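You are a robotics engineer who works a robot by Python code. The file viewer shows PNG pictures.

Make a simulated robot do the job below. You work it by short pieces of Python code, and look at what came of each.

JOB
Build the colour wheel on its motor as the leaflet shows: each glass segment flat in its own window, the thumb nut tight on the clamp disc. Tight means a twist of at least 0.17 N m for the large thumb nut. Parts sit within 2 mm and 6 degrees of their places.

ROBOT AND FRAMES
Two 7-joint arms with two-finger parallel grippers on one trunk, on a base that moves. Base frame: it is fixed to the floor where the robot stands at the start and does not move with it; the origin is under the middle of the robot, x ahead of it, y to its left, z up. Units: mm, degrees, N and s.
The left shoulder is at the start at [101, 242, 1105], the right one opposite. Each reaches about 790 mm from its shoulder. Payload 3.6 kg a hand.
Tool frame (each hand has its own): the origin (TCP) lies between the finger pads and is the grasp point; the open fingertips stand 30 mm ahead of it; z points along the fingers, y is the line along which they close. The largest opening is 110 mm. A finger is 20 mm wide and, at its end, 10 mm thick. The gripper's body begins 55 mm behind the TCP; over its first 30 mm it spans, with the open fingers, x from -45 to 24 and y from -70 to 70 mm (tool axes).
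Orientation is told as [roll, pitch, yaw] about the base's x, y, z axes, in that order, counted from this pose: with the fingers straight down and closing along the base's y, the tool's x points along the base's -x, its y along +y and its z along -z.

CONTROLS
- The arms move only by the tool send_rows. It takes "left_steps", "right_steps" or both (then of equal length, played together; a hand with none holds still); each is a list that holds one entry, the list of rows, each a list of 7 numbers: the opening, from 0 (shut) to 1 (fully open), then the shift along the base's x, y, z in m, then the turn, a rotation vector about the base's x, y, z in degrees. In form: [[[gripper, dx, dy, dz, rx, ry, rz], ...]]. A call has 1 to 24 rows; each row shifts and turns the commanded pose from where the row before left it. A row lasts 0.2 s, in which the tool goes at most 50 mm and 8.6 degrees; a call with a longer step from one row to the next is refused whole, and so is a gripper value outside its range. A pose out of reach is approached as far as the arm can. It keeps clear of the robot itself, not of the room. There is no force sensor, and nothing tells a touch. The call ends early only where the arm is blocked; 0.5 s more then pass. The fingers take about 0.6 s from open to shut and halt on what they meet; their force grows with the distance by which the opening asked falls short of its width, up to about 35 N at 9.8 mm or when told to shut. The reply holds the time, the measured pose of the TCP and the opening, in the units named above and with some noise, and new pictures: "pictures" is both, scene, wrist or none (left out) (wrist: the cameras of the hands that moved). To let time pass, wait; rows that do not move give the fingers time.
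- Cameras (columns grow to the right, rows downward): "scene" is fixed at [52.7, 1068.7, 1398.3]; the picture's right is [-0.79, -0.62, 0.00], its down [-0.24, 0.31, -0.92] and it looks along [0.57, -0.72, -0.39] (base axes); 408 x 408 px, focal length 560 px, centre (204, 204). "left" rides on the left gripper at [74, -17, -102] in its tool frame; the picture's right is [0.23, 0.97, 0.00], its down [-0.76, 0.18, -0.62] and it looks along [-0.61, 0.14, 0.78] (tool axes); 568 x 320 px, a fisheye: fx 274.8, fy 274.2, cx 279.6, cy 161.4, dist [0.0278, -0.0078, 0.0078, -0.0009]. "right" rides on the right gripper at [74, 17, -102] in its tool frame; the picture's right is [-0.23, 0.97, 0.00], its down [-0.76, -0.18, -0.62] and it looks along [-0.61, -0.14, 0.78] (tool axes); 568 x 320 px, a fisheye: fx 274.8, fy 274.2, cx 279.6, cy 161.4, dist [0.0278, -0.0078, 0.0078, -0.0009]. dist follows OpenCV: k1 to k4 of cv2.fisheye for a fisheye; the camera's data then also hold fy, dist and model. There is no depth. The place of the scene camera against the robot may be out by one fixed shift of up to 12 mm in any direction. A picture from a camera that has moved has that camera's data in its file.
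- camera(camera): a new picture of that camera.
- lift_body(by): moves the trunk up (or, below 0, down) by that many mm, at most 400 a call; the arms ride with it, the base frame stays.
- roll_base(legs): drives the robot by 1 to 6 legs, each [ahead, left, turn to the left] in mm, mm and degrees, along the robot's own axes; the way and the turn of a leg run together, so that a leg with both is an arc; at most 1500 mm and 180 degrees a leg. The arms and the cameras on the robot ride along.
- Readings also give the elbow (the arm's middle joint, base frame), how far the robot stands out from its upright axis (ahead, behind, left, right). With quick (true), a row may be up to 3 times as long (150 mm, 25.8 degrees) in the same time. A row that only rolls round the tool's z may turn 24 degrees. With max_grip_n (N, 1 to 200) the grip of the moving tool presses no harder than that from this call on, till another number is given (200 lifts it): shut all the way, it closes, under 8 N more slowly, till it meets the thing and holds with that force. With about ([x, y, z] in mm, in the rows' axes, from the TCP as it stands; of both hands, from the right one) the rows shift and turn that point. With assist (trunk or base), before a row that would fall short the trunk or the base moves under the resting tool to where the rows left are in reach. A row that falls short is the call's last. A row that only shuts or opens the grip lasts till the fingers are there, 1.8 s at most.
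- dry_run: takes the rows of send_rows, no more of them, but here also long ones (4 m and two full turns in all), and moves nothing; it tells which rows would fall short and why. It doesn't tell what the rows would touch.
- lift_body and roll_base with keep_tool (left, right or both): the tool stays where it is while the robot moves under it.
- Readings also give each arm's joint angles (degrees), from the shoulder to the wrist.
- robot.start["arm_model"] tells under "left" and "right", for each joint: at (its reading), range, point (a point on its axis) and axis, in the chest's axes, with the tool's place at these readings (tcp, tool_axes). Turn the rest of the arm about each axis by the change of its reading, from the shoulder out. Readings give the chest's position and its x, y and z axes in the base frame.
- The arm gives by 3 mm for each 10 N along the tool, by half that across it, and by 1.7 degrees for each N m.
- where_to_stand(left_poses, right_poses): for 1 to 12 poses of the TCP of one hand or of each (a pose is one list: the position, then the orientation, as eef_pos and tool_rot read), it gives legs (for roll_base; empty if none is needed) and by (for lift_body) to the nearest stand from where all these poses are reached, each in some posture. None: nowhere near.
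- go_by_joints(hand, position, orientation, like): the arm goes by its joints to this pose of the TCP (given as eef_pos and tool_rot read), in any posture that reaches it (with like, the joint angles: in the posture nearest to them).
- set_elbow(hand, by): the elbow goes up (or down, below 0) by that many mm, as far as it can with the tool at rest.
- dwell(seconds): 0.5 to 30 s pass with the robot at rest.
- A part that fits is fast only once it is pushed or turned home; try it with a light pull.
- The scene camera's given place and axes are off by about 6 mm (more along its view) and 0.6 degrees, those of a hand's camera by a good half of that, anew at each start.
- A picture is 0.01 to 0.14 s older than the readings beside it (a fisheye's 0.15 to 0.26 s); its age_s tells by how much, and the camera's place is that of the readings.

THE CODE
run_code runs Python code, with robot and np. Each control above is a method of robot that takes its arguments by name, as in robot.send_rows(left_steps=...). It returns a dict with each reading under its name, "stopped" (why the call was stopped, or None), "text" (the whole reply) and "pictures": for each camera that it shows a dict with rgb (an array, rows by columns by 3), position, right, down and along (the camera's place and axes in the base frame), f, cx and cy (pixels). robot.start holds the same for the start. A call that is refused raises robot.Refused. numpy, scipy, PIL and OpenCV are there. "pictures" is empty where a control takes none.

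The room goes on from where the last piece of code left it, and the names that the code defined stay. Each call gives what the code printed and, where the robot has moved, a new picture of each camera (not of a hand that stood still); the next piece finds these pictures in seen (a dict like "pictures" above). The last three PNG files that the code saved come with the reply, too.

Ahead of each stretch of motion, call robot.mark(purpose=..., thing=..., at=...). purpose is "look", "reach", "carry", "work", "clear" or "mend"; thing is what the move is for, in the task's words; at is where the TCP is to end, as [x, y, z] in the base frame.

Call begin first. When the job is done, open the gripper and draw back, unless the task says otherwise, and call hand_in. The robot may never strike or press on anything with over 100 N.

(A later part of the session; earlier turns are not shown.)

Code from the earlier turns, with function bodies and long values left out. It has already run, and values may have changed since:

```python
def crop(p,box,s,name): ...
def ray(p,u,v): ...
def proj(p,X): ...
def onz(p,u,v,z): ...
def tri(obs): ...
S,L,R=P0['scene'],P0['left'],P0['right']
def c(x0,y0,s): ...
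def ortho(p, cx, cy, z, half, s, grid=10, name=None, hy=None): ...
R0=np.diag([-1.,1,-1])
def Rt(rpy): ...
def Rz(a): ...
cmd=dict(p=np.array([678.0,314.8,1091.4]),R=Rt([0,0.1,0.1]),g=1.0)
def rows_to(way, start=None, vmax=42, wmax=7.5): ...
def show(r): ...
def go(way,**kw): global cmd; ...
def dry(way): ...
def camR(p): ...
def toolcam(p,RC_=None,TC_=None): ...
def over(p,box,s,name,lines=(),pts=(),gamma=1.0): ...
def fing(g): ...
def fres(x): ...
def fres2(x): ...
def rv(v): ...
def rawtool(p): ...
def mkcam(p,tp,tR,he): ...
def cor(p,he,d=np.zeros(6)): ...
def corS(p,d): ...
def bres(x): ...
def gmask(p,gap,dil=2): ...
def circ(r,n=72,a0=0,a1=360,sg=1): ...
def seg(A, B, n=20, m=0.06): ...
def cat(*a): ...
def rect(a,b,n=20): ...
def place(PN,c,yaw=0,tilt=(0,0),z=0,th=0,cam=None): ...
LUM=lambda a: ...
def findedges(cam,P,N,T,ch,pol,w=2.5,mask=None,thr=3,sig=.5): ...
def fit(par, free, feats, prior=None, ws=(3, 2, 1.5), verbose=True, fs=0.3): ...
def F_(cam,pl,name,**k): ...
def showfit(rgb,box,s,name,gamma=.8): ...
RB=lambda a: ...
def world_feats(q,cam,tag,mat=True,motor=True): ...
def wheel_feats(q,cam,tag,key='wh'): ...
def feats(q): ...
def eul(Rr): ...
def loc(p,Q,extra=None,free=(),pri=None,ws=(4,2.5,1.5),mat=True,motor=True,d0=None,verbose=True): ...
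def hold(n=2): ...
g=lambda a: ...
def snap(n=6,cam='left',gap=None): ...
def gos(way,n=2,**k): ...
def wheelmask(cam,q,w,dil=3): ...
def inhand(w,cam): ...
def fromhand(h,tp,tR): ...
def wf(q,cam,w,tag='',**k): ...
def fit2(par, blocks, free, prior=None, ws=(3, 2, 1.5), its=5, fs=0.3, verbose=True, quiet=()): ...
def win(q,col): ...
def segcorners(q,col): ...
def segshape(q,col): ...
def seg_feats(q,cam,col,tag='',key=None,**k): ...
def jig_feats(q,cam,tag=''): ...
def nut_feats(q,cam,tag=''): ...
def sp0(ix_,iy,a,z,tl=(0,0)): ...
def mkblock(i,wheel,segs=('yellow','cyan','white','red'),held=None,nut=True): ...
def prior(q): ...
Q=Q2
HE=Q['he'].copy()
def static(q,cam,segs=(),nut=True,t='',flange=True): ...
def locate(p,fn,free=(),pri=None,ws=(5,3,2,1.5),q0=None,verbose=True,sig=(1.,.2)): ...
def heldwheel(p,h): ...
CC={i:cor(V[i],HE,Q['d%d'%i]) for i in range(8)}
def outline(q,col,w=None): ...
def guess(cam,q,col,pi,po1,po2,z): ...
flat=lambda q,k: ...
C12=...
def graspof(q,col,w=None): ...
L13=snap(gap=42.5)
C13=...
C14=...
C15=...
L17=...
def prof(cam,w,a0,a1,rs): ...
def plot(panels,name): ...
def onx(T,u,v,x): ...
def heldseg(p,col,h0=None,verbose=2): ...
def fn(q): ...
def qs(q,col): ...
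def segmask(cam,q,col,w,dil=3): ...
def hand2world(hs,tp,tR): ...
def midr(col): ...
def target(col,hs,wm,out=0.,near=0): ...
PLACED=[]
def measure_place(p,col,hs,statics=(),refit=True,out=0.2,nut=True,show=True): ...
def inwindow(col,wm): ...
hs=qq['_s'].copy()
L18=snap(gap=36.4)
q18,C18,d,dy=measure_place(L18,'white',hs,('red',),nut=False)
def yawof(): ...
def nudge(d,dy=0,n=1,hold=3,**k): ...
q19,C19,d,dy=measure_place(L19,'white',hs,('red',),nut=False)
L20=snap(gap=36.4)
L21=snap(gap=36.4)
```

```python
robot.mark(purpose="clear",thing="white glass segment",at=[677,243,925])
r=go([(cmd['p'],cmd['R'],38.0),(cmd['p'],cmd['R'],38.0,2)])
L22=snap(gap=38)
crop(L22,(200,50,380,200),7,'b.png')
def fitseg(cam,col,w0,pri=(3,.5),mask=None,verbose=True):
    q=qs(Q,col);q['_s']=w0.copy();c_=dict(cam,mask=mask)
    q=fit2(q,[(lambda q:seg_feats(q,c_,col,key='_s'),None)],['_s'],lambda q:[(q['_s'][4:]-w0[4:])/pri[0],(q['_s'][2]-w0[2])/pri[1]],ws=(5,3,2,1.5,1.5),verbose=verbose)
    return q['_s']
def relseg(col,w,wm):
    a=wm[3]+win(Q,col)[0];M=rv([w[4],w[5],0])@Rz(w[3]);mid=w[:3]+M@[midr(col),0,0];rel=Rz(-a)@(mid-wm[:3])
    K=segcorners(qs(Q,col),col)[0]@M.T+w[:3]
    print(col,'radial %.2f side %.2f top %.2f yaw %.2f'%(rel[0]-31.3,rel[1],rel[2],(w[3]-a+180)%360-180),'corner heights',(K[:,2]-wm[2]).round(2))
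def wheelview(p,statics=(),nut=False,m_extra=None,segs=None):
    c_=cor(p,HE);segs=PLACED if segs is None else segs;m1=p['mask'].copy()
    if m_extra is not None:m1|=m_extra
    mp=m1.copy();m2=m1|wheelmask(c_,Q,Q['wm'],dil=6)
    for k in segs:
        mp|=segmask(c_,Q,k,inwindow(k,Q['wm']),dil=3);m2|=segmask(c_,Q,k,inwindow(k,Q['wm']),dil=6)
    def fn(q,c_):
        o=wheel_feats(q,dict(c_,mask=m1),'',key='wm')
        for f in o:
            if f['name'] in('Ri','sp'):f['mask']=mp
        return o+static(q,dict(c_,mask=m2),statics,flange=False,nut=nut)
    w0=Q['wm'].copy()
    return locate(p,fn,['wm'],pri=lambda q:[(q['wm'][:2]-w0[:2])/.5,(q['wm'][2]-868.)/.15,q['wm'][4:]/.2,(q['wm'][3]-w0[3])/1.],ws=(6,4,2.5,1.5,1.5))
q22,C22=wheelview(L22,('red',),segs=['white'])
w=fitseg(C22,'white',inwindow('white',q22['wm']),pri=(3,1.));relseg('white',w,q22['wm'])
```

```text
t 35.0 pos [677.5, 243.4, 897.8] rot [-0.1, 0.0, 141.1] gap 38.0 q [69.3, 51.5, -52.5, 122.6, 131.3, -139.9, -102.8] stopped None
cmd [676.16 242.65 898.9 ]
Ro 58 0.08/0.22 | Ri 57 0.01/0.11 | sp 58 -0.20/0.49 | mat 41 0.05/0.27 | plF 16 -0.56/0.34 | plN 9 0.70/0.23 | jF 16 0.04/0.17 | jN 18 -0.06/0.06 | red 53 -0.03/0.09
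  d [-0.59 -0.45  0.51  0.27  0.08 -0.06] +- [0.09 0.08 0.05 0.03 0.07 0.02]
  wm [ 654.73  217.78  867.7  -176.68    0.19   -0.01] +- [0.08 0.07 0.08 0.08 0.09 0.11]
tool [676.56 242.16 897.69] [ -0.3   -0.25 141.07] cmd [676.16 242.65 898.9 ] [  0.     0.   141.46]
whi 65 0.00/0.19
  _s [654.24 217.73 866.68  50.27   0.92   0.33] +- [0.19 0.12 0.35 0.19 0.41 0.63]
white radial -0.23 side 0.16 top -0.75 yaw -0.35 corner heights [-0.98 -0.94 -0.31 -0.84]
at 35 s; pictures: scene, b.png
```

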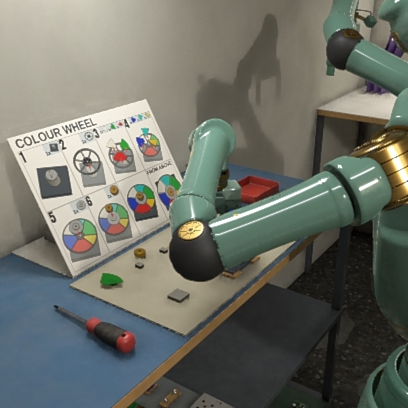

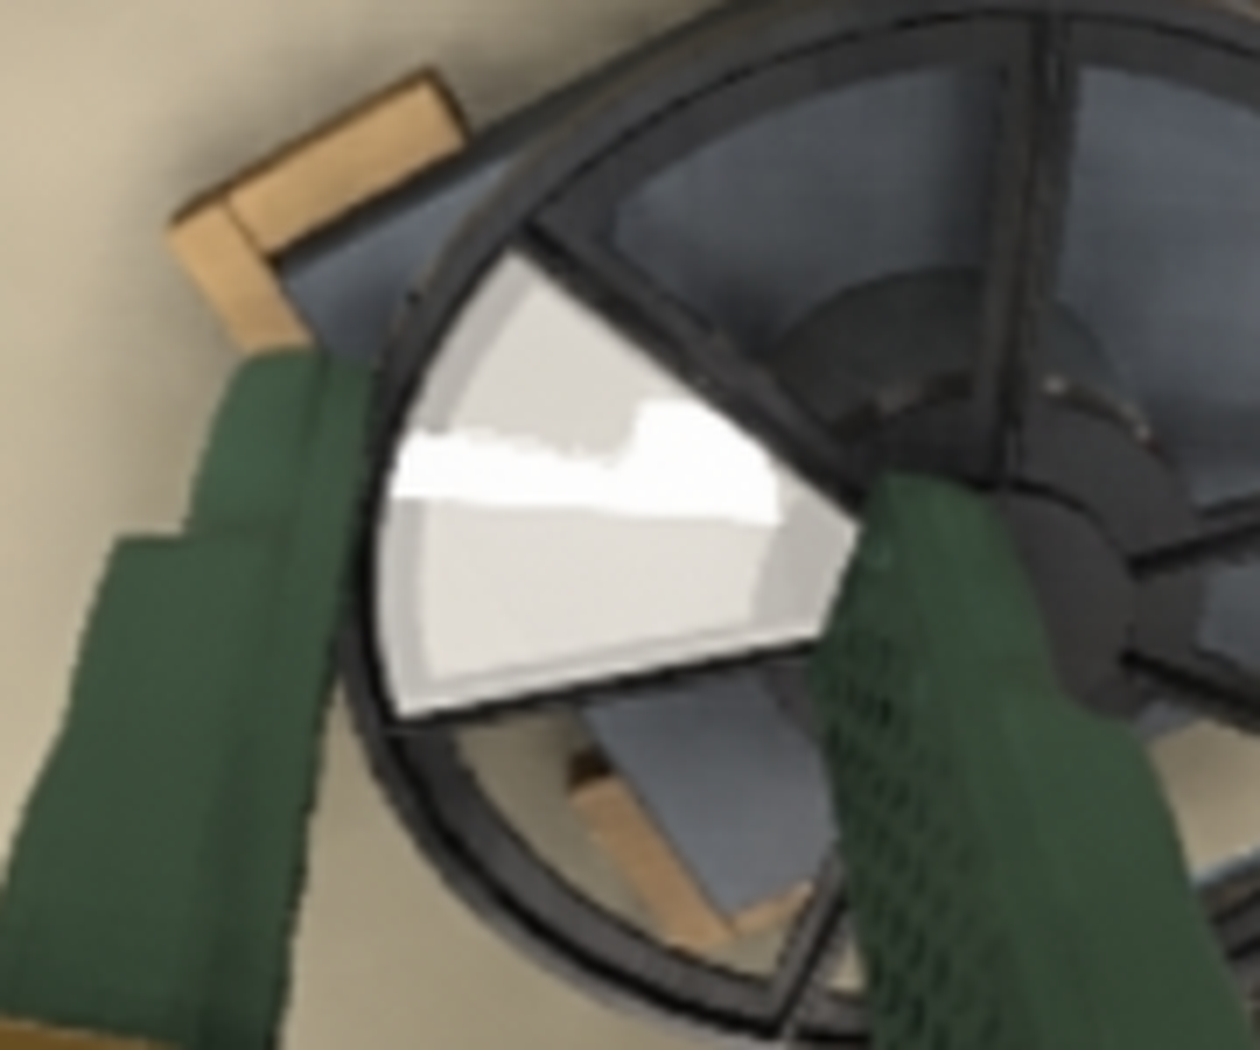

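```python
PLACED=['white'];Q['wm']=q22['wm'].copy()
def fitmulti(col,w0,cams,verbose=True,ws=(8,6,4,3,2,1.5,1.5),tp=20):
    q=qs(Q,col);q['_s']=w0.copy()
    def fn(q):
        o=[]
        for k,c_ in cams.items():o+=seg_feats(q,c_,col,k,key='_s')
        return o
    q=fit2(q,[(fn,None)],['_s'],lambda q:[(q['_s'][4:]-w0[4:])/tp,(q['_s'][2]-w0[2])/10],ws=ws,verbose=verbose)
    w=q['_s'];M=rv([w[4],w[5],0])@Rz(w[3]);print('corners\n',(segcorners(q,col)[0]@M.T+w[:3]).round(1),'mid',(w[:3]+M@[midr(col),0,0]).round(2));return w
wg=fitmulti('green',sp0(782,449,-91,835.5),{'1':CC[1],'18':C18,'19':C19,'22':C22,'0':CC[0]})
showfit(L18['rgb'],(0,40,110,130),10,'a.png')
C17=locate(L17,lambda q,c_:static(q,c_,('red','cyan'),nut=False),verbose=2)[1]
for C in(C13,C14,C15):pass
C17['mask']=C17['mask']|segmask(C17,Q,'white',hand2world(hs,C17['tp'],C17['tR']))
wb=fitmulti('blue',sp0(811,28,-148,836,(0,0)),{'1':CC[1],'2':CC[2],'3':CC[3],'12':C12,'13':C13,'14':C14,'17':C17},ws=(10,8,6,4,3,2,1.5,1.5))
showfit(L13['rgb'],(230,140,340,230),10,'b.png')
crop(S,(90,265,135,295),24,'c.png')
```

```text
1gre 65 0.12/0.16 | 18gre 65 0.05/0.11 | 19gre 65 0.05/0.09 | 22gre 65 0.07/0.11 | 0gre 21 0.27/0.14
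  _s [780.   460.31 834.95 -86.06  -0.6    1.15] +- [0.13 0.11 0.11 0.22 0.15 0.19]
corners
 [[773.3 445.8 835.2]
 [755.  417.1 835.9]
 [810.6 420.9 834.7]
 [788.6 446.9 834.9]] mid [782.19 428.44 835.24]
  d [-1.35 -1.19 -0.29 -0.15  0.04 -0.02] +- [0.08 0.08 0.1  0.06 0.04 0.03]
tool [777.4   80.07 889.66] [  0.01   0.06 -91.83] cmd [778.3  81.  890.8] [  0.   0. -92.]
1blu 65 0.01/0.10 | 2blu 65 0.08/0.13 | 3blu 49 0.20/0.25 | 12blu 9 0.10/0.17 | 13blu 56 -0.12/0.20 | 14blu 45 -0.23/0.20 | 17blu 53 -0.11/0.20
  _s [ 816.85   43.19  844.12 -148.12   -0.42  -19.86] +- [0.12 0.15 0.17 0.18 0.17 0.22]
corners
 [[802.7  40.8 839. ]
 [770.   40.2 827.2]
 [793.6  -0.2 836.1]
 [808.6  30.7 841.2]] mid [791.32  26.28 835.02]
at 35 s; pictures: a.png, b.png, c.png
```

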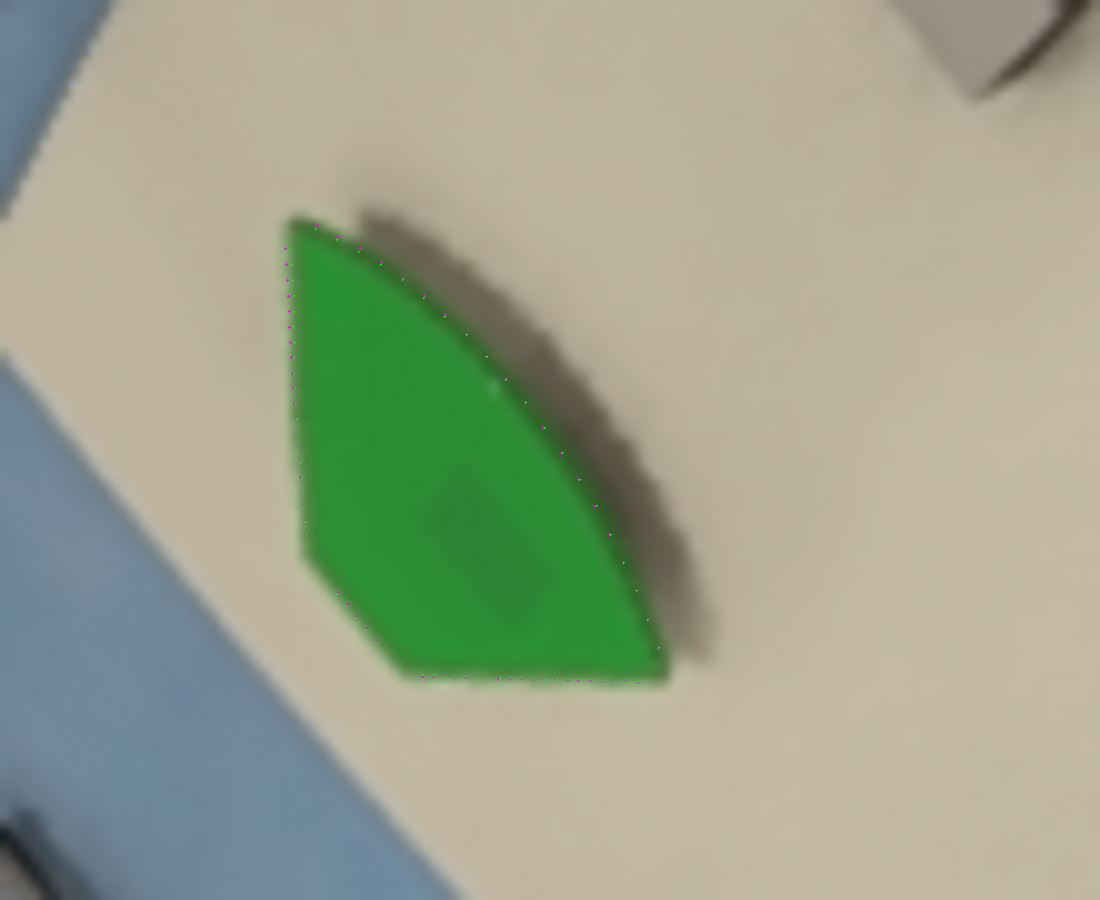

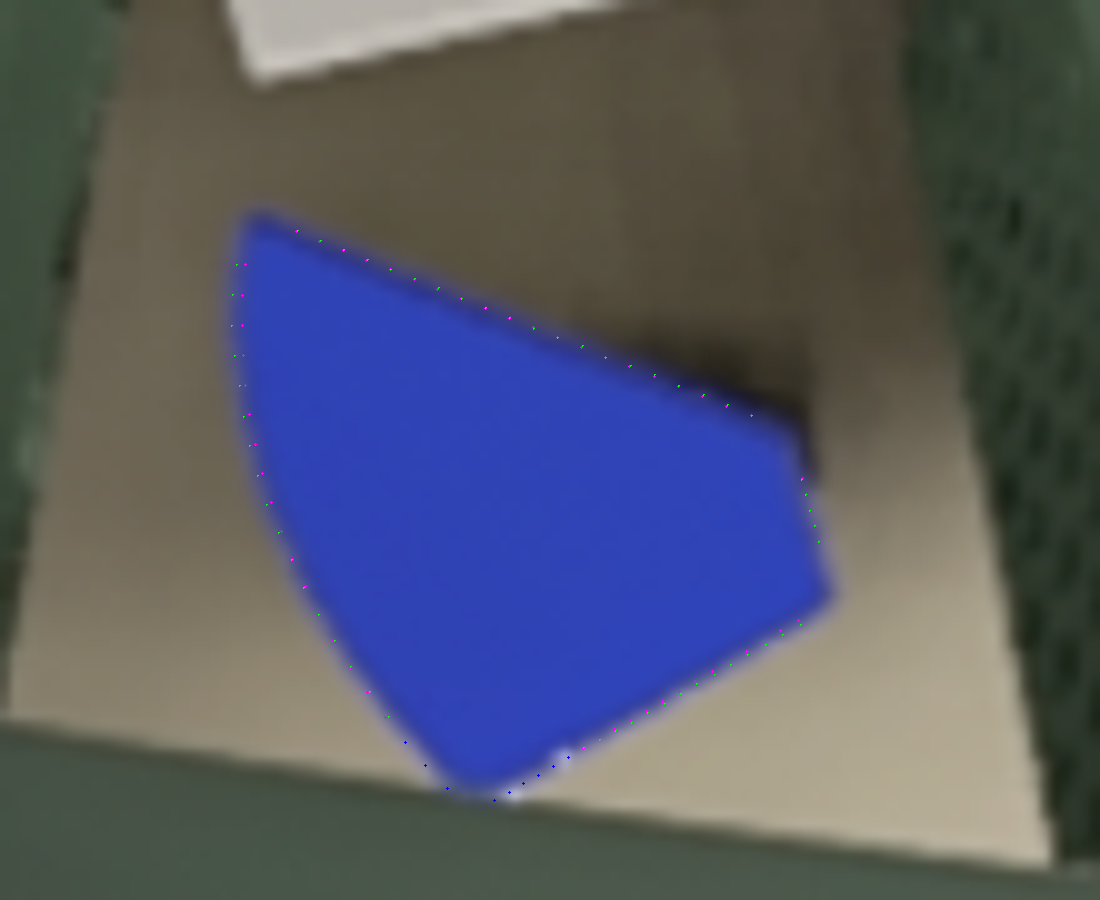

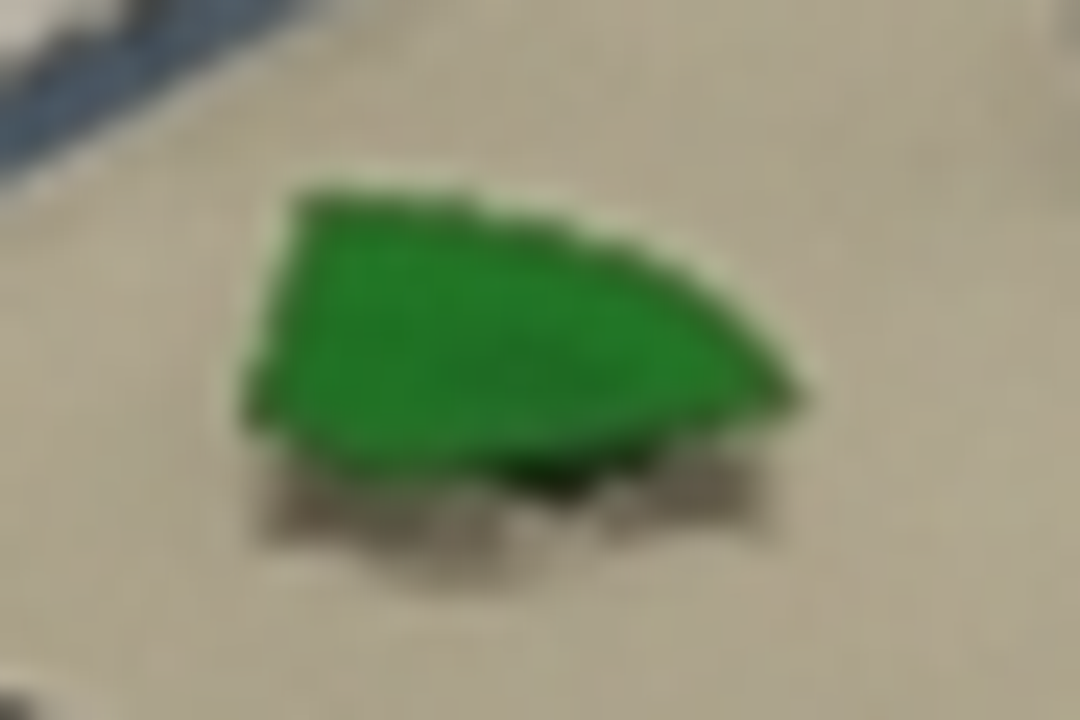

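```python
Q['green']=wg.copy();Q['blue']=wb.copy()
def retreat(col,up=22):
    a=np.radians(Q['wm'][3]+win(Q,col)[0]);u=np.array([np.cos(a),np.sin(a),0]);p=cmd['p']
    return [(p+1.6*u+[0,0,1.5],cmd['R'],None,1),(p+3*u+[0,0,up],cmd['R'],None,2)]
r=go(retreat('white'))
robot.mark(purpose="reach",thing="green glass segment",at=[782.2,428.4,863])
r=gos([([720,320,925],-200,43),([782.2,428.4,895],-176,None),([782.2,428.4,874],-176,None,2)],n=3)
L23=snap(gap=43)
q23,C23=locate(L23,lambda q,c_:static(q,c_,(),nut=True)+seg_feats(qs(q,'green'),c_,'green'),['green'],pri=lambda q:[(q['green'][4:])/.3,(q['green'][2]-835.4)/.3],ws=(8,6,4,2,1.5,1.5))
showfit(L23['rgb'],(0,0,568,250),2.4,'a.png')
print(graspof(qs(q23,'green'),'green'))
```

```text
t 36.1 pos [675.1, 246.4, 919.8] rot [-0.2, 0.0, 141.2] gap 38.0 q [74.4, 52.7, -54.1, 122.6, 136.1, -140.7, -101.3] stopped None
cmd [678.06 244.97 920.9 ]
t 38.8 pos [782.9, 428.4, 872.5] rot [0.0, 0.0, -176.2] gap 42.8 q [67.2, 55.7, -43.1, 83.8, 115.2, -129.4, -112.0] stopped None
cmd [782.2 428.4 874. ]
mat 33 -0.01/0.06 | jF 4 0.05/0.07 | jN 6 -0.00/0.12 | nut 21 0.01/0.23 | nh 16 -0.22/0.08 | gre 63 -0.06/0.17
  d [-1.34 -0.96  0.26  0.06 -0.12 -0.11] +- [0.18 0.09 0.13 0.04 0.1  0.07]
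  green [779.91 459.62 835.9  -87.2   -0.11  -0.03] +- [0.26 0.1  0.24 0.17 0.24 0.26]
tool [782.4  428.01 872.83] [  -0.09   -0.02 -176.29] cmd [782.2 428.4 874. ] [   0.    0. -176.]
[781.47188688 427.70467477 835.95827345]
at 39 s; pictures: scene, left, a.png
```

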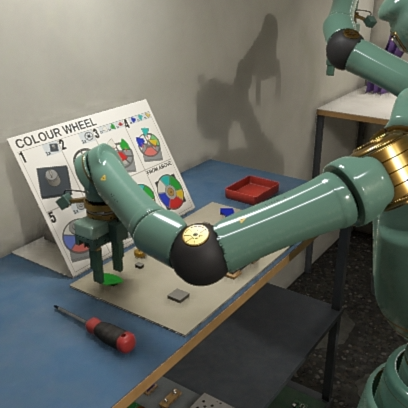

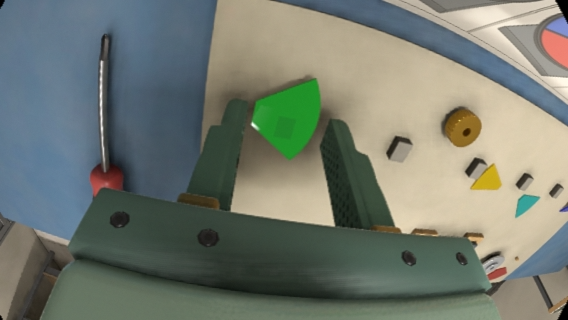

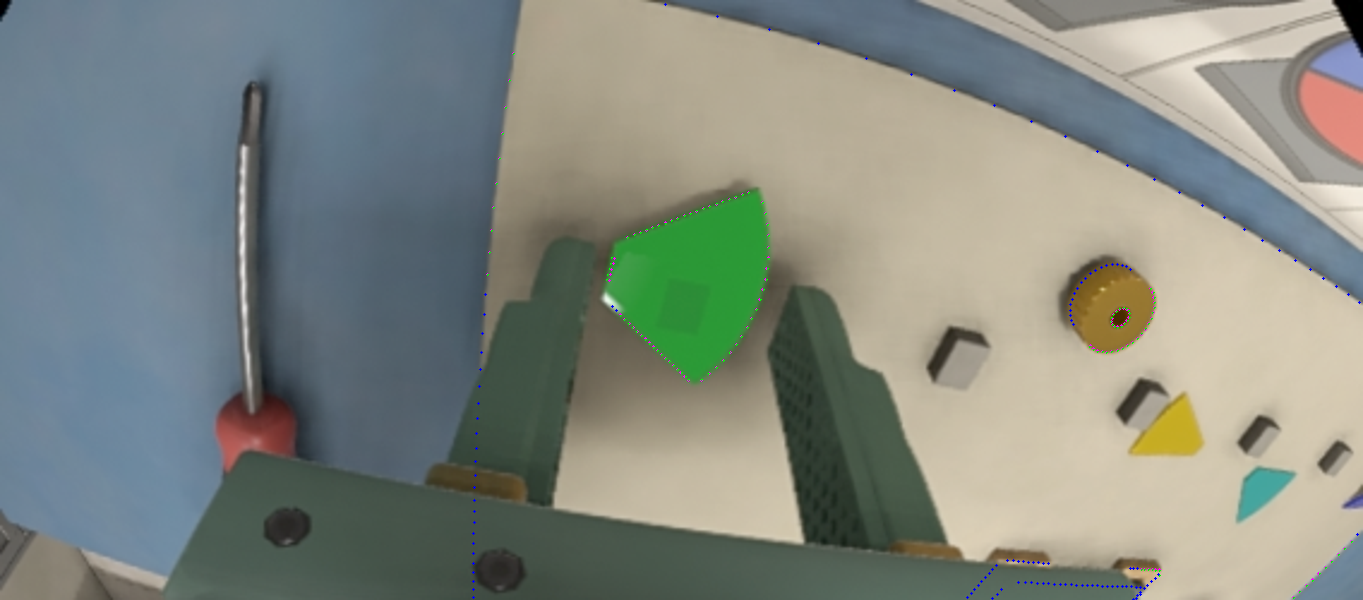

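```python
Q['green']=q23['green'].copy()
r=nudge([-0.8,-0.3,-9.7],-0.9,n=3)
L24=snap(gap=43)
q24,C24=locate(L24,lambda q,c_:static(q,c_,('yellow',),nut=True)+seg_feats(qs(q,'green'),c_,'green'),['green'],pri=lambda q:[(q['green'][4:])/.3,(q['green'][2]-835.7)/.2],ws=(6,4,2,1.5,1.5))
g_=graspof(qs(q24,'green'),'green');print(g_,'rel',g_-C24['tp'])
crop(L24,(190,50,400,200),6,'b.png')
```

```text
t 40.2 pos [781.9, 428.1, 863.3] rot [0.1, -0.2, -176.7] gap 42.8 q [65.7, 55.3, -42.6, 83.7, 113.5, -127.9, -113.6] stopped None
cmd [781.4 428.1 864.3]
mat 31 0.04/0.07 | jF 4 0.03/0.06 | jN 7 -0.22/0.05 | nut 21 0.23/0.21 | nh 16 -0.14/0.37 | yel 65 -0.02/0.39 | gre 64 -0.03/0.16
  d [-1.39 -0.55 -0.22  0.12 -0.04 -0.11] +- [0.15 0.08 0.12 0.04 0.1  0.05]
  green [779.91 459.7  835.85 -87.13   0.02  -0.22] +- [0.22 0.09 0.17 0.16 0.23 0.25]
tool [781.76 427.   862.39] [  -0.01   -0.01 -176.74] cmd [781.4 428.1 864.3] [   0.     0.  -176.9]
[781.50632207 427.79491365 835.84899717] rel [ -0.25230934   0.79007974 -26.53857211]
at 40 s; pictures: scene, left, b.png
```

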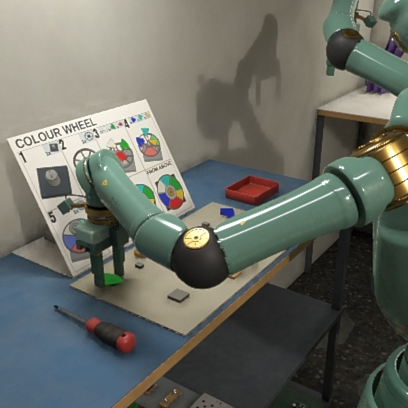

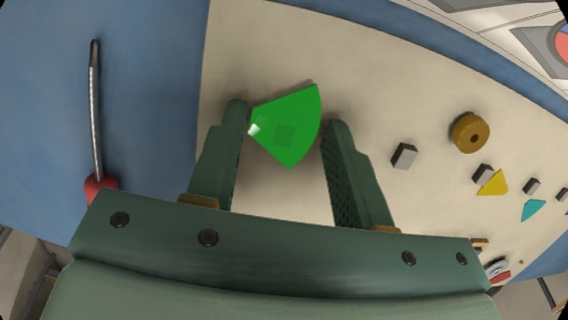

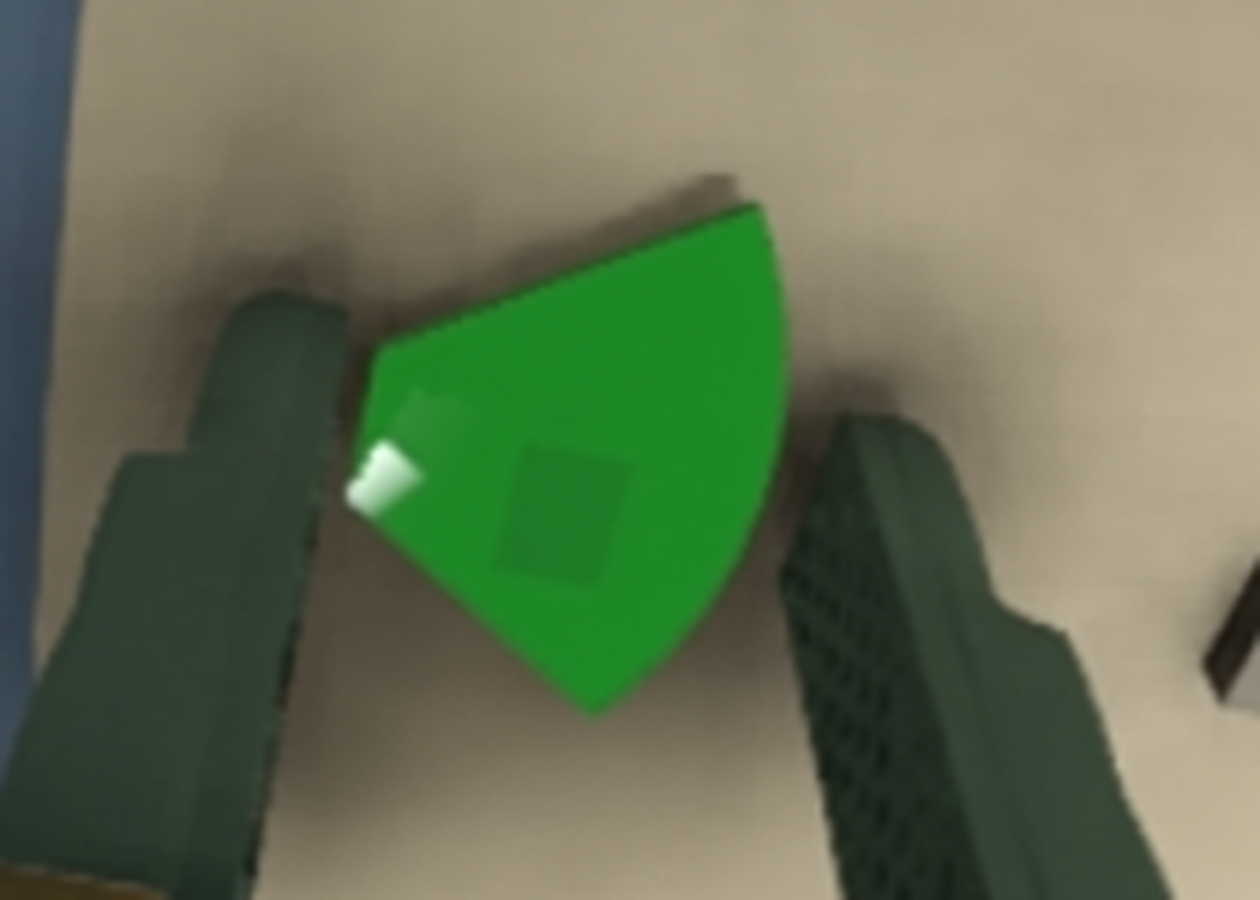

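```python
Q['green']=q24['green'].copy()
p_=cmd['p']+[0,0.6,0.8]
r=go([(p_,cmd['R'],None,1),(p_,cmd['R'],None,1),(p_,cmd['R'],0.)],max_grip_n=10)
L25=snap(gap=36.4)
q25,C25=locate(L25,lambda q,c_:static(q,c_,('yellow',),nut=True),ws=(6,4,2,1.5,1.5),verbose=2)
def world2hand(w,C):
    h=inhand(w,C);return fromhand(h,np.zeros(3),R0)
def refithand(p,col,h0,sz=.15,st=.3):
    c_=mkcam(p,np.zeros(3),R0,HE);c_['mask']=None;q=qs(Q,col);q['_s']=h0.copy()
    q=fit2(q,[(lambda q:seg_feats(q,c_,col,key='_s'),None)],['_s'],lambda q:[(q['_s'][4:]-h0[4:])/st,(q['_s'][2]-h0[2])/sz],ws=(5,3,2,1.5,1.5))
    return q['_s']
h0=world2hand(Q['green'],C25);print(h0)
hs=refithand(L25,'green',h0)
crop(L25,(190,50,400,200),6,'b.png')
```

```text
t 41.9 pos [781.7, 427.6, 863.3] rot [0.2, -0.3, -177.1] gap 36.2 q [65.9, 55.5, -42.6, 83.8, 114.0, -128.3, -113.7] stopped None
cmd [781.4 428.7 865.1]
  d [-0.92  0.65  0.35  0.06 -0.09 -0.13] +- [0.14 0.08 0.13 0.05 0.1  0.05]
tool [781.35 428.12 863.86] [  -0.03   -0.15 -177.12] cmd [781.4 428.7 865.1] [   0.     0.  -176.9]
[ -0.22279278 -31.60527101 -28.02615525  89.99160712   0.02010405   0.37039535]
gre 65 -0.06/0.17
  _s [ -0.08 -31.6  -27.85  89.78   0.38   0.4 ] +- [0.12 0.06 0.14 0.15 0.22 0.23]
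at 42 s; pictures: scene, left, b.png
```

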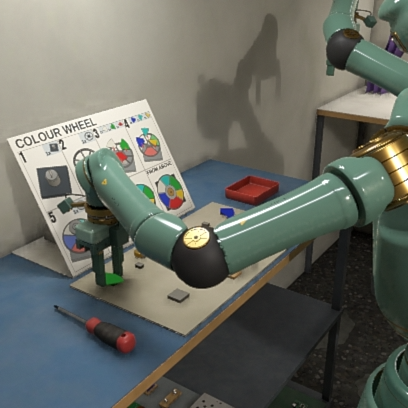

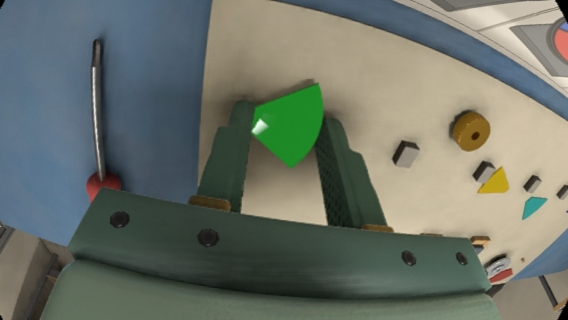

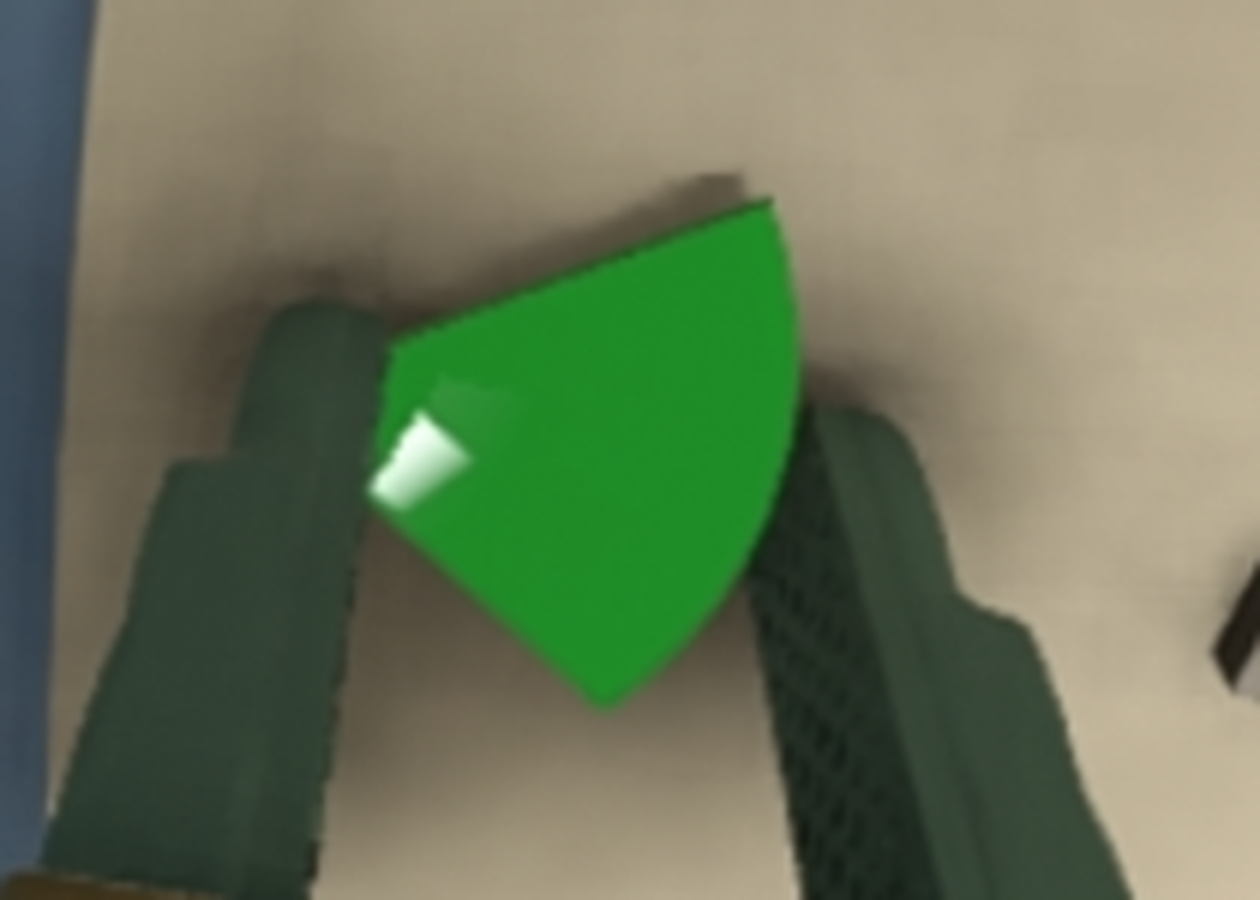

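```python
t,psi=target('green',hs,Q['wm'],1.6,-151);print(t,psi)
robot.mark(purpose="carry",thing="green glass segment",at=[*t.round(1),898])
r=gos([(cmd['p']+[0,0,12],cmd['R'],None,1),([760,380,920],-172,None),([690,230,926],-156,None),([*t,917],psi,None,2)],n=3)
L26=snap(gap=36.3);hs=refithand(L26,'green',hs,.05,.15)
q26,C26,d,dy=measure_place(L26,'green',hs,('red',),nut=False,refit=False)
w=fitseg(C26,'white',inwindow('white',q26['wm']),pri=(3,1.),mask=L26['mask']|segmask(C26,Q,'green',hand2world(hs,C26['tp'],C26['tR'])));relseg('white',w,q26['wm'])
```

```text
[670.64911045 189.38342834] -150.5823118348336
t 44.4 pos [671.3, 189.3, 916.6] rot [-0.1, -0.1, -150.5] gap 36.2 q [86.2, 47.0, -70.1, 122.6, 130.1, -128.1, -31.7] stopped None
cmd [670.65 189.38 917.  ]
gre 65 -0.08/0.18
  _s [ -0.22 -31.71 -27.82  89.75   0.47   0.37] +- [0.11 0.04 0.05 0.15 0.13 0.13]
Ro 62 -0.05/0.16 | Ri 28 0.00/0.20 | sp 28 -0.01/0.25 | mk 6 -0.06/0.27 | mat 65 0.03/0.12 | plF 1 -0.24/0.00 | jF 6 0.00/0.13 | jN 9 0.45/0.09
  d [-0.5  -1.15  1.31  0.22  0.23 -0.24] +- [0.13 0.11 0.1  0.04 0.05 0.04]
  wm [ 654.61  217.85  868.19 -177.42    0.02    0.09] +- [0.11 0.1  0.09 0.08 0.08 0.09]
tool [671.49 189.4  917.1 ] [  -0.31   -0.09 -150.72] cmd [670.65 189.38 917.  ] [   0.      0.   -150.58]
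segment: radial 1.85 side 1.32 yaw 0.57 tips above wheel 19.21
to go [ -2.05   0.93 -19.21] dyaw -0.58
whi 65 -0.02/0.08
  _s [654.86 217.33 868.78  50.13   0.95   0.35] +- [0.15 0.07 0.4  0.2  0.76 1.23]
white radial -0.12 side -0.40 top 0.88 yaw 0.24 corner heights [0.64 0.67 1.32 0.78]
at 44 s; pictures: scene, left, a.png, b.png
```

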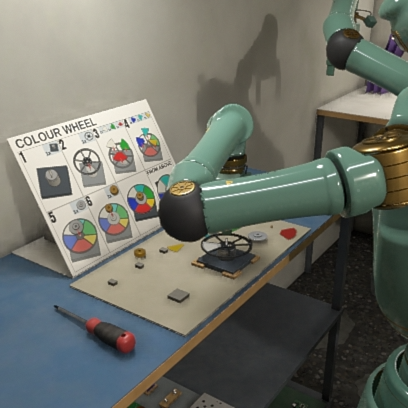

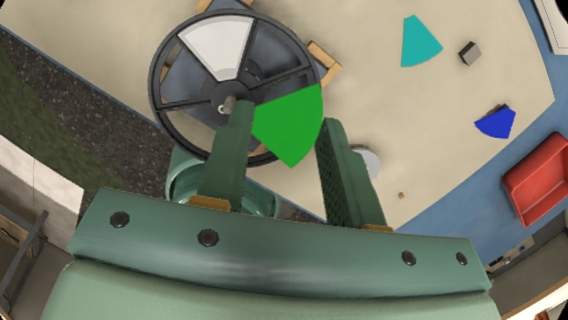

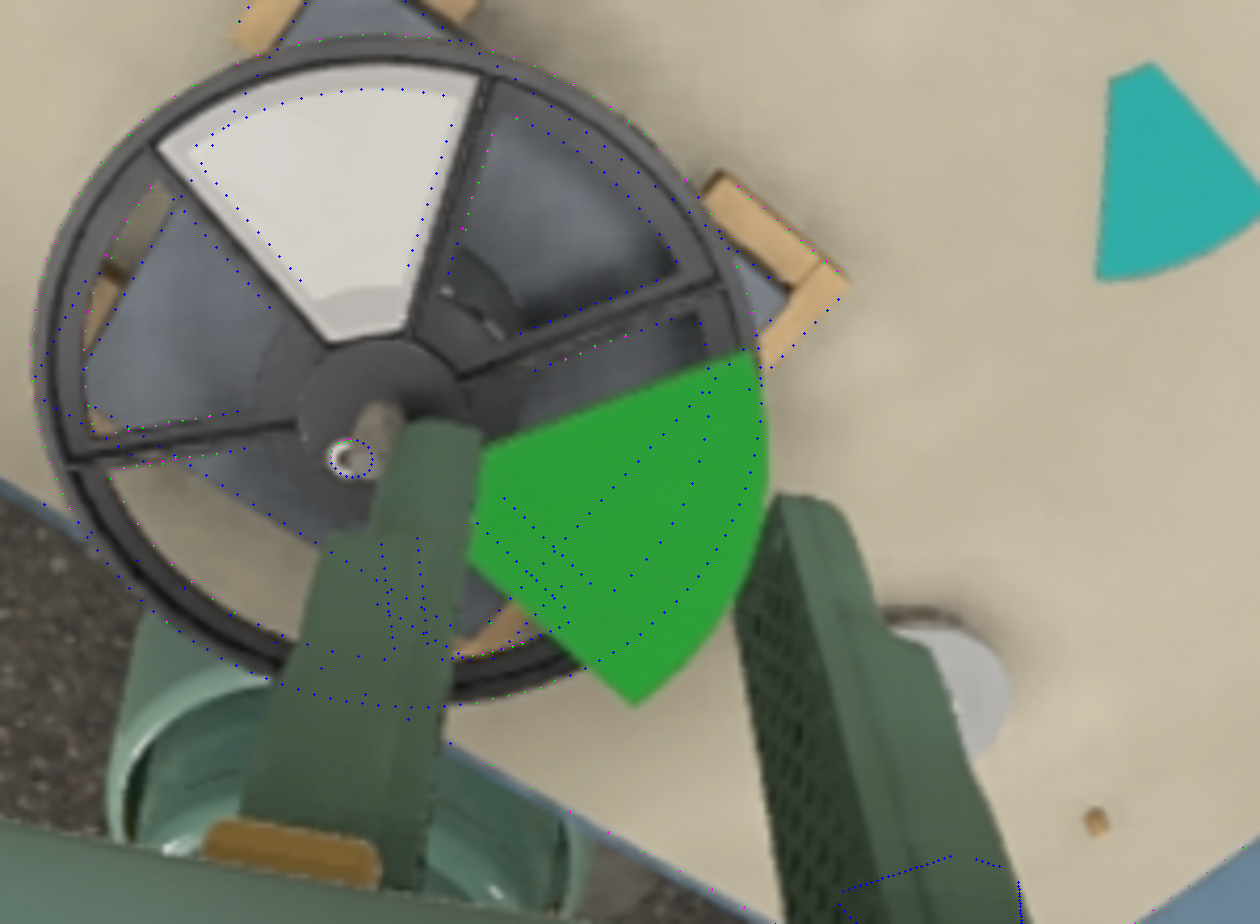

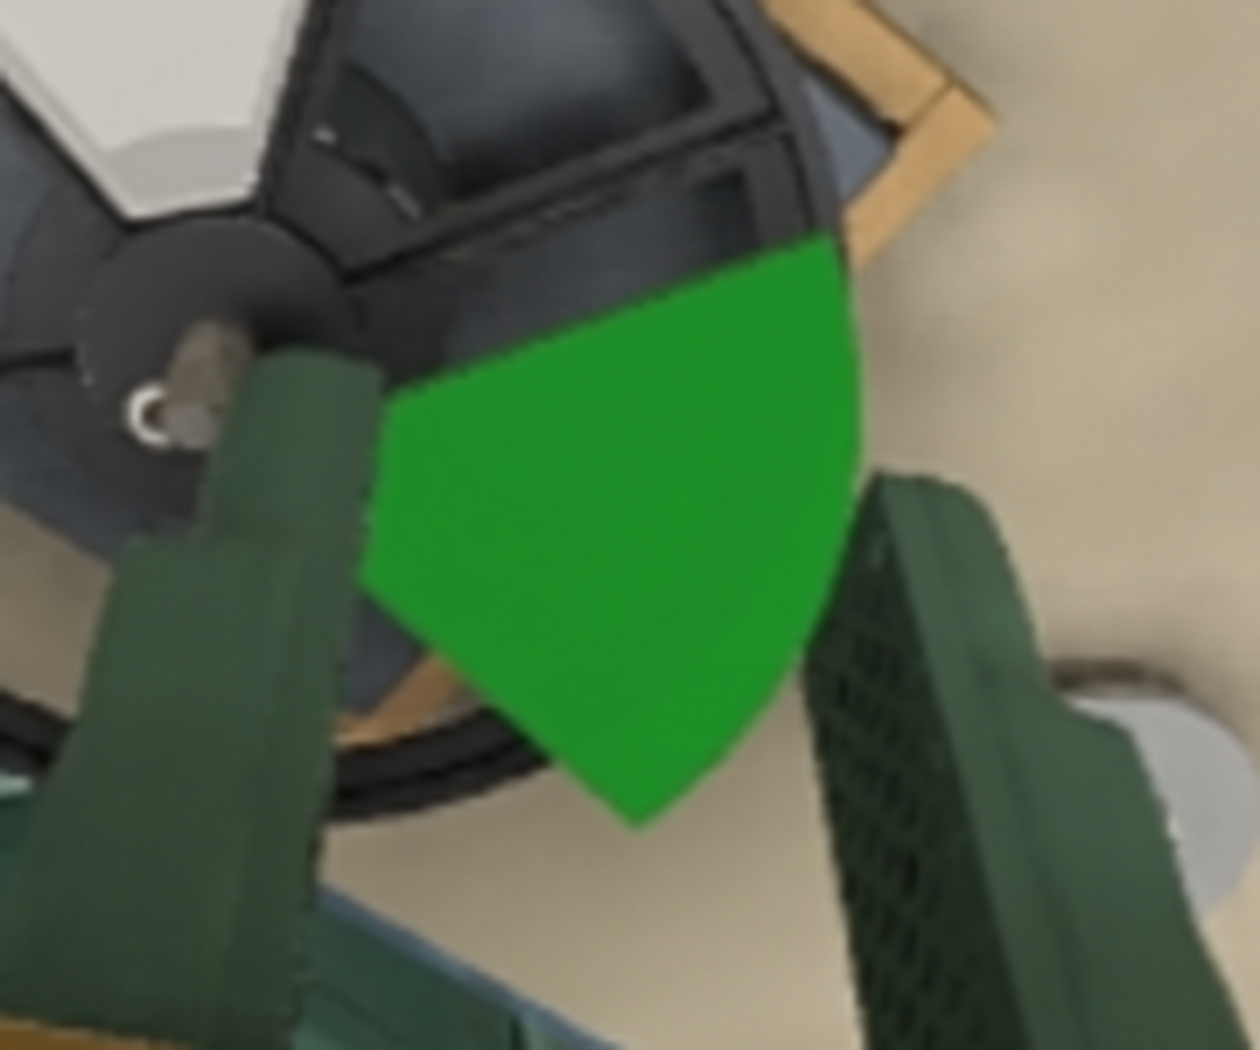

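```python
_static=static
def static(q,cam,segs=(),nut=True,t='',flange=False):
    o=world_feats(q,cam,t,motor=False)+jig_feats(q,cam,t)
    if nut:o+=nut_feats(q,cam,t)
    for s__ in segs:o+=seg_feats(qs(q,s__),cam,s__,t)
    return o
Q['wm']=q26['wm'].copy()
r=nudge([-1.1,-0.15,-17.0],-.5,n=4)
L27=snap(gap=36.3);q27,C27,d,dy=measure_place(L27,'green',hs,('cyan','blue'),nut=False)
```

```text
t 45.9 pos [671.0, 189.0, 900.6] rot [0.0, -0.2, -151.2] gap 36.2 q [83.2, 46.9, -69.9, 122.8, 126.8, -127.0, -33.3] stopped None
cmd [669.55 189.23 900.  ]
in hand [ -0.36 -31.69 -27.79  89.6    0.59   0.3 ] change [-0.15  0.02  0.03 -0.15  0.11 -0.07]
Ro 73 -0.01/0.18 | Ri 31 0.04/0.26 | sp 39 -0.08/0.30 | mat 59 0.05/0.18 | jF 6 0.07/0.03 | jN 9 0.18/0.02 | cya 65 -0.16/0.10 | blu 65 0.10/0.19
  d [-1.05 -1.69 -0.36  0.13  0.37 -0.19] +- [0.08 0.07 0.07 0.03 0.04 0.02]
  wm [ 654.75  217.71  868.13 -177.33    0.04    0.08] +- [0.07 0.08 0.08 0.07 0.07 0.08]
tool [669.84 188.61 901.04] [  -0.29   -0.34 -151.21] cmd [669.55 189.23 900.  ] [   0.      0.   -151.08]
segment: radial 1.57 side -0.74 yaw -0.00 tips above wheel 3.21
to go [-0.21  1.6  -3.21] dyaw 0.00
at 46 s; pictures: scene, left, a.png, b.png
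```

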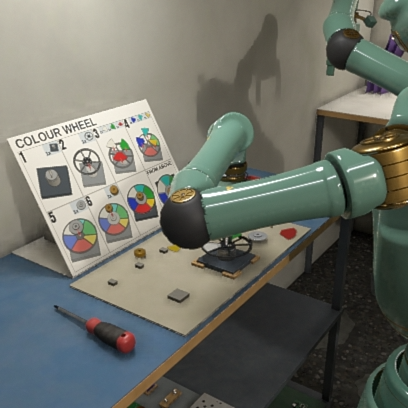

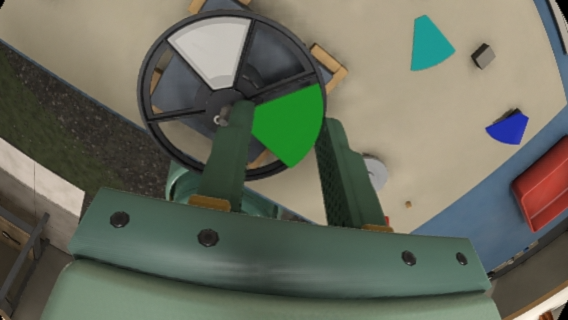

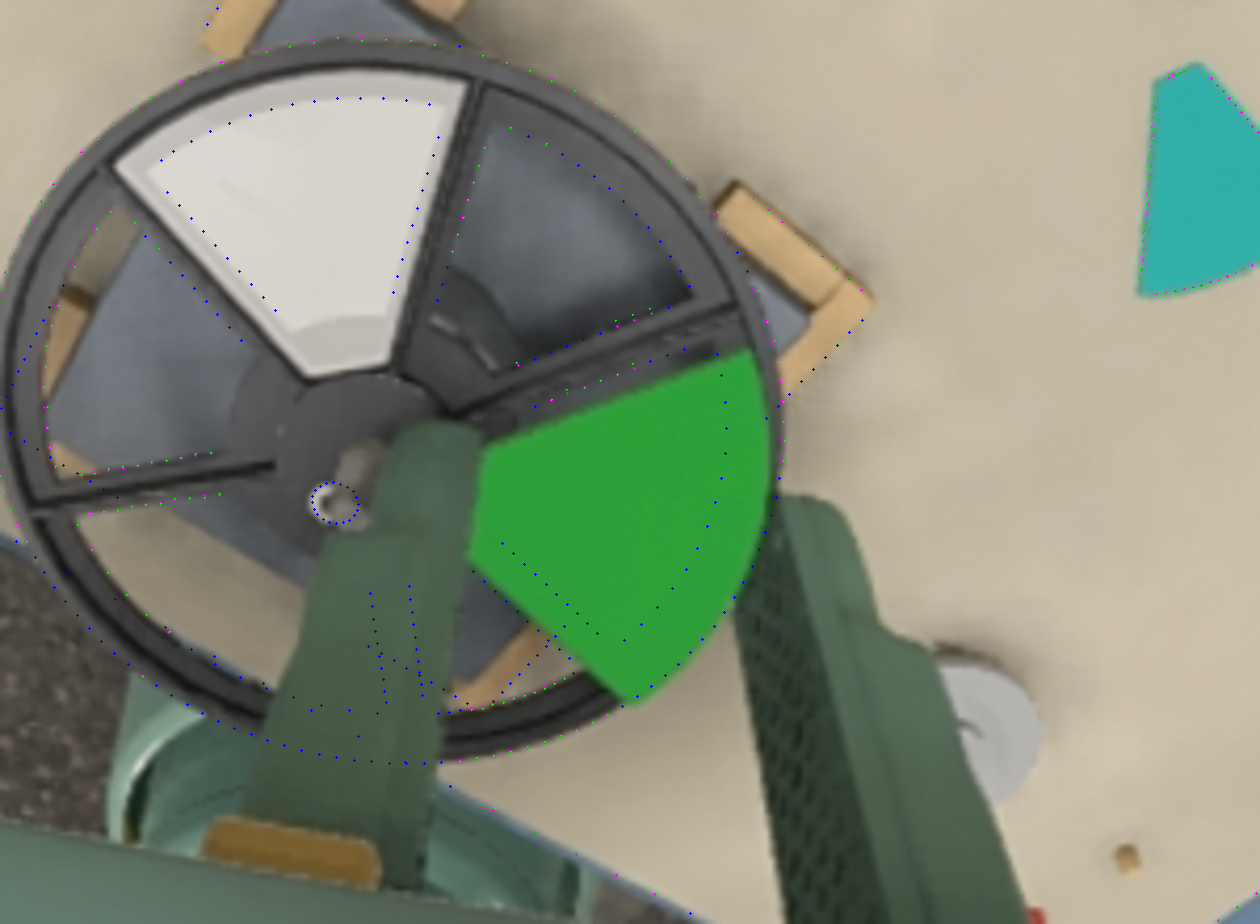

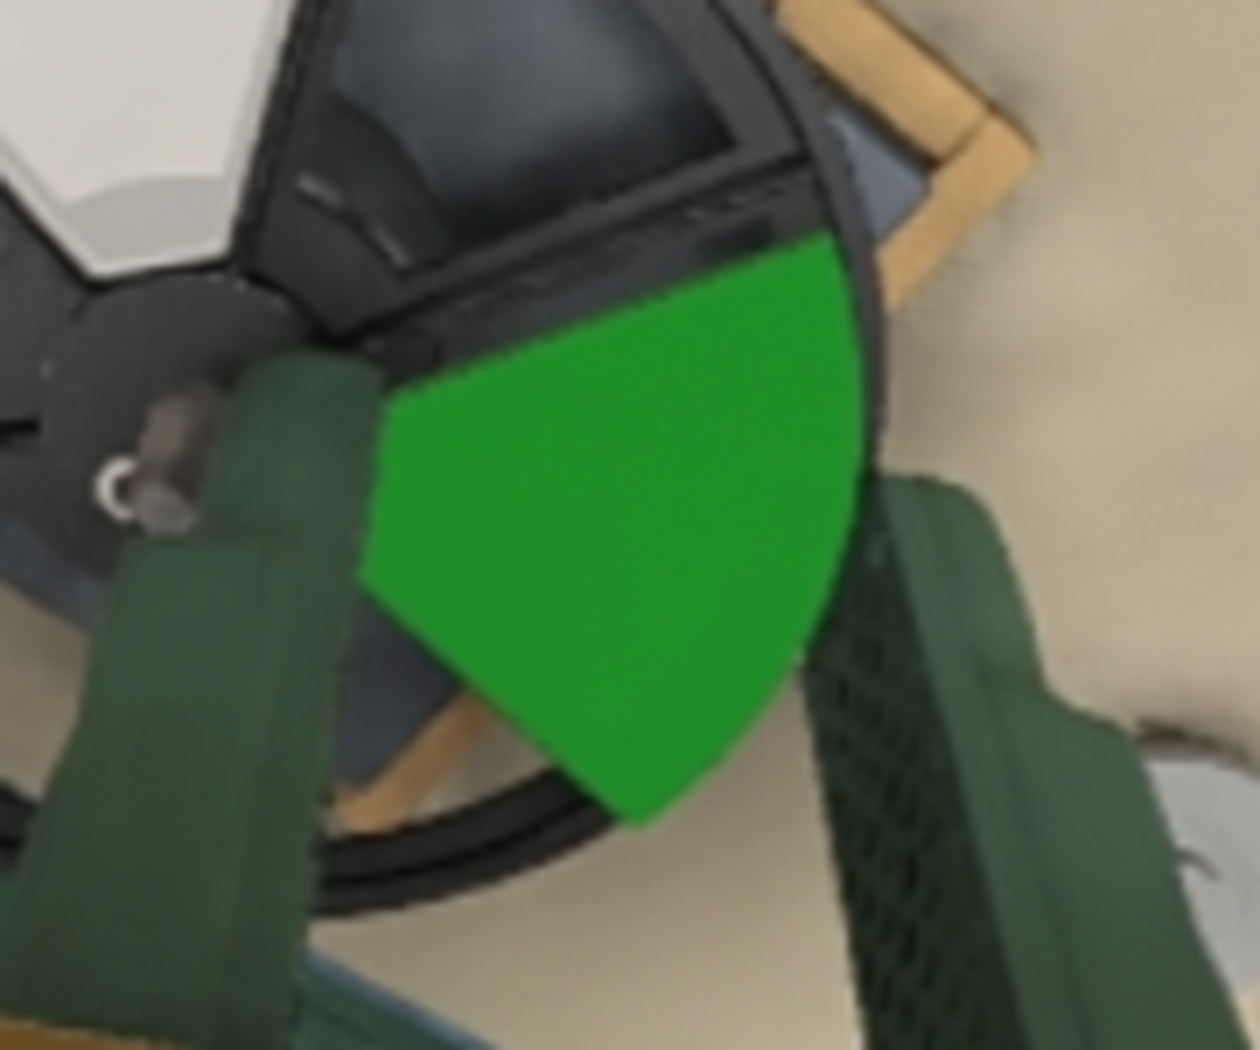

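```python
import io,contextlib
def quiet(f,*a,**k):
    b=io.StringIO()
    with contextlib.redirect_stdout(b):o=f(*a,**k)
    return o,b.getvalue()
def check(col,statics,gap=36.3,out=0.2,show=False,nut=False):
    global hs,LP,qP,CP
    LP=snap(gap=gap);hs,t1=quiet(refithand,LP,col,hs,.05,.15)
    (qP,CP,d,dy),t2=quiet(measure_place,LP,col,hs,statics,nut=nut,refit=False,out=out,show=show)
    print('hand',hs.round(2));print('\n'.join(t2.split('\n')[2:]));Q['wm']=qP['wm'].copy()
    return d,dy
def settle(col,statics,d,dy,h=0.5,maxn=3,out=0.2):
    for i in range(maxn):
        a=np.radians(Q['wm'][3]+win(Q,col)[0]);er=d[0]*np.cos(a)+d[1]*np.sin(a);es=-d[0]*np.sin(a)+d[1]*np.cos(a)
        if -.3<er<.45 and abs(es)<.33 and abs(dy)<.6 and -1.2<d[2]<0.2:print('READY');return True,d,dy
        dz=d[2]+h;dz=dz if (dz<-.6 or d[2]>-.1) else 0
        g=.8 if np.hypot(d[0],d[1])>1 else 1.0
        nudge([d[0]*g,d[1]*g,dz*.9],dy*.8 if abs(dy)>.2 else 0,n=1,hold=3 if np.abs(d).max()>1.5 else 2)
        d,dy=check(col,statics,out=out)
    a=np.radians(Q['wm'][3]+win(Q,col)[0]);er=d[0]*np.cos(a)+d[1]*np.sin(a);es=-d[0]*np.sin(a)+d[1]*np.cos(a)
    ok=-.3<er<.45 and abs(es)<.33 and abs(dy)<.6 and -1.2<d[2]<0.2;print('READY' if ok else 'NOT READY');return ok,d,dy
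ok,d,dy=settle('green',('cyan','blue'),d,dy,maxn=2)
crop(LP,(170,40,350,190),7,'b.png')
```

```text
t 46.8 pos [669.7, 191.0, 898.7] rot [0.0, -0.2, -151.2] gap 36.2 q [82.6, 47.2, -69.8, 123.0, 126.2, -126.8, -33.6] stopped None
cmd [669.38 190.52 897.56]
hand [ -0.32 -31.65 -27.78  89.73   0.69   0.21]
  wm [ 654.75  217.7   868.12 -177.46    0.09    0.05] +- [0.07 0.08 0.08 0.08 0.07 0.08]
tool [669.4  190.05 897.99] [  -0.28   -0.38 -151.22] cmd [669.38 190.52 897.56] [   0.      0.   -151.08]
segment: radial 0.15 side -0.29 yaw 0.10 tips above wheel 0.17
to go [ 0.05  0.13 -0.17] dyaw -0.10

READY
at 47 s; pictures: scene, b.png
```

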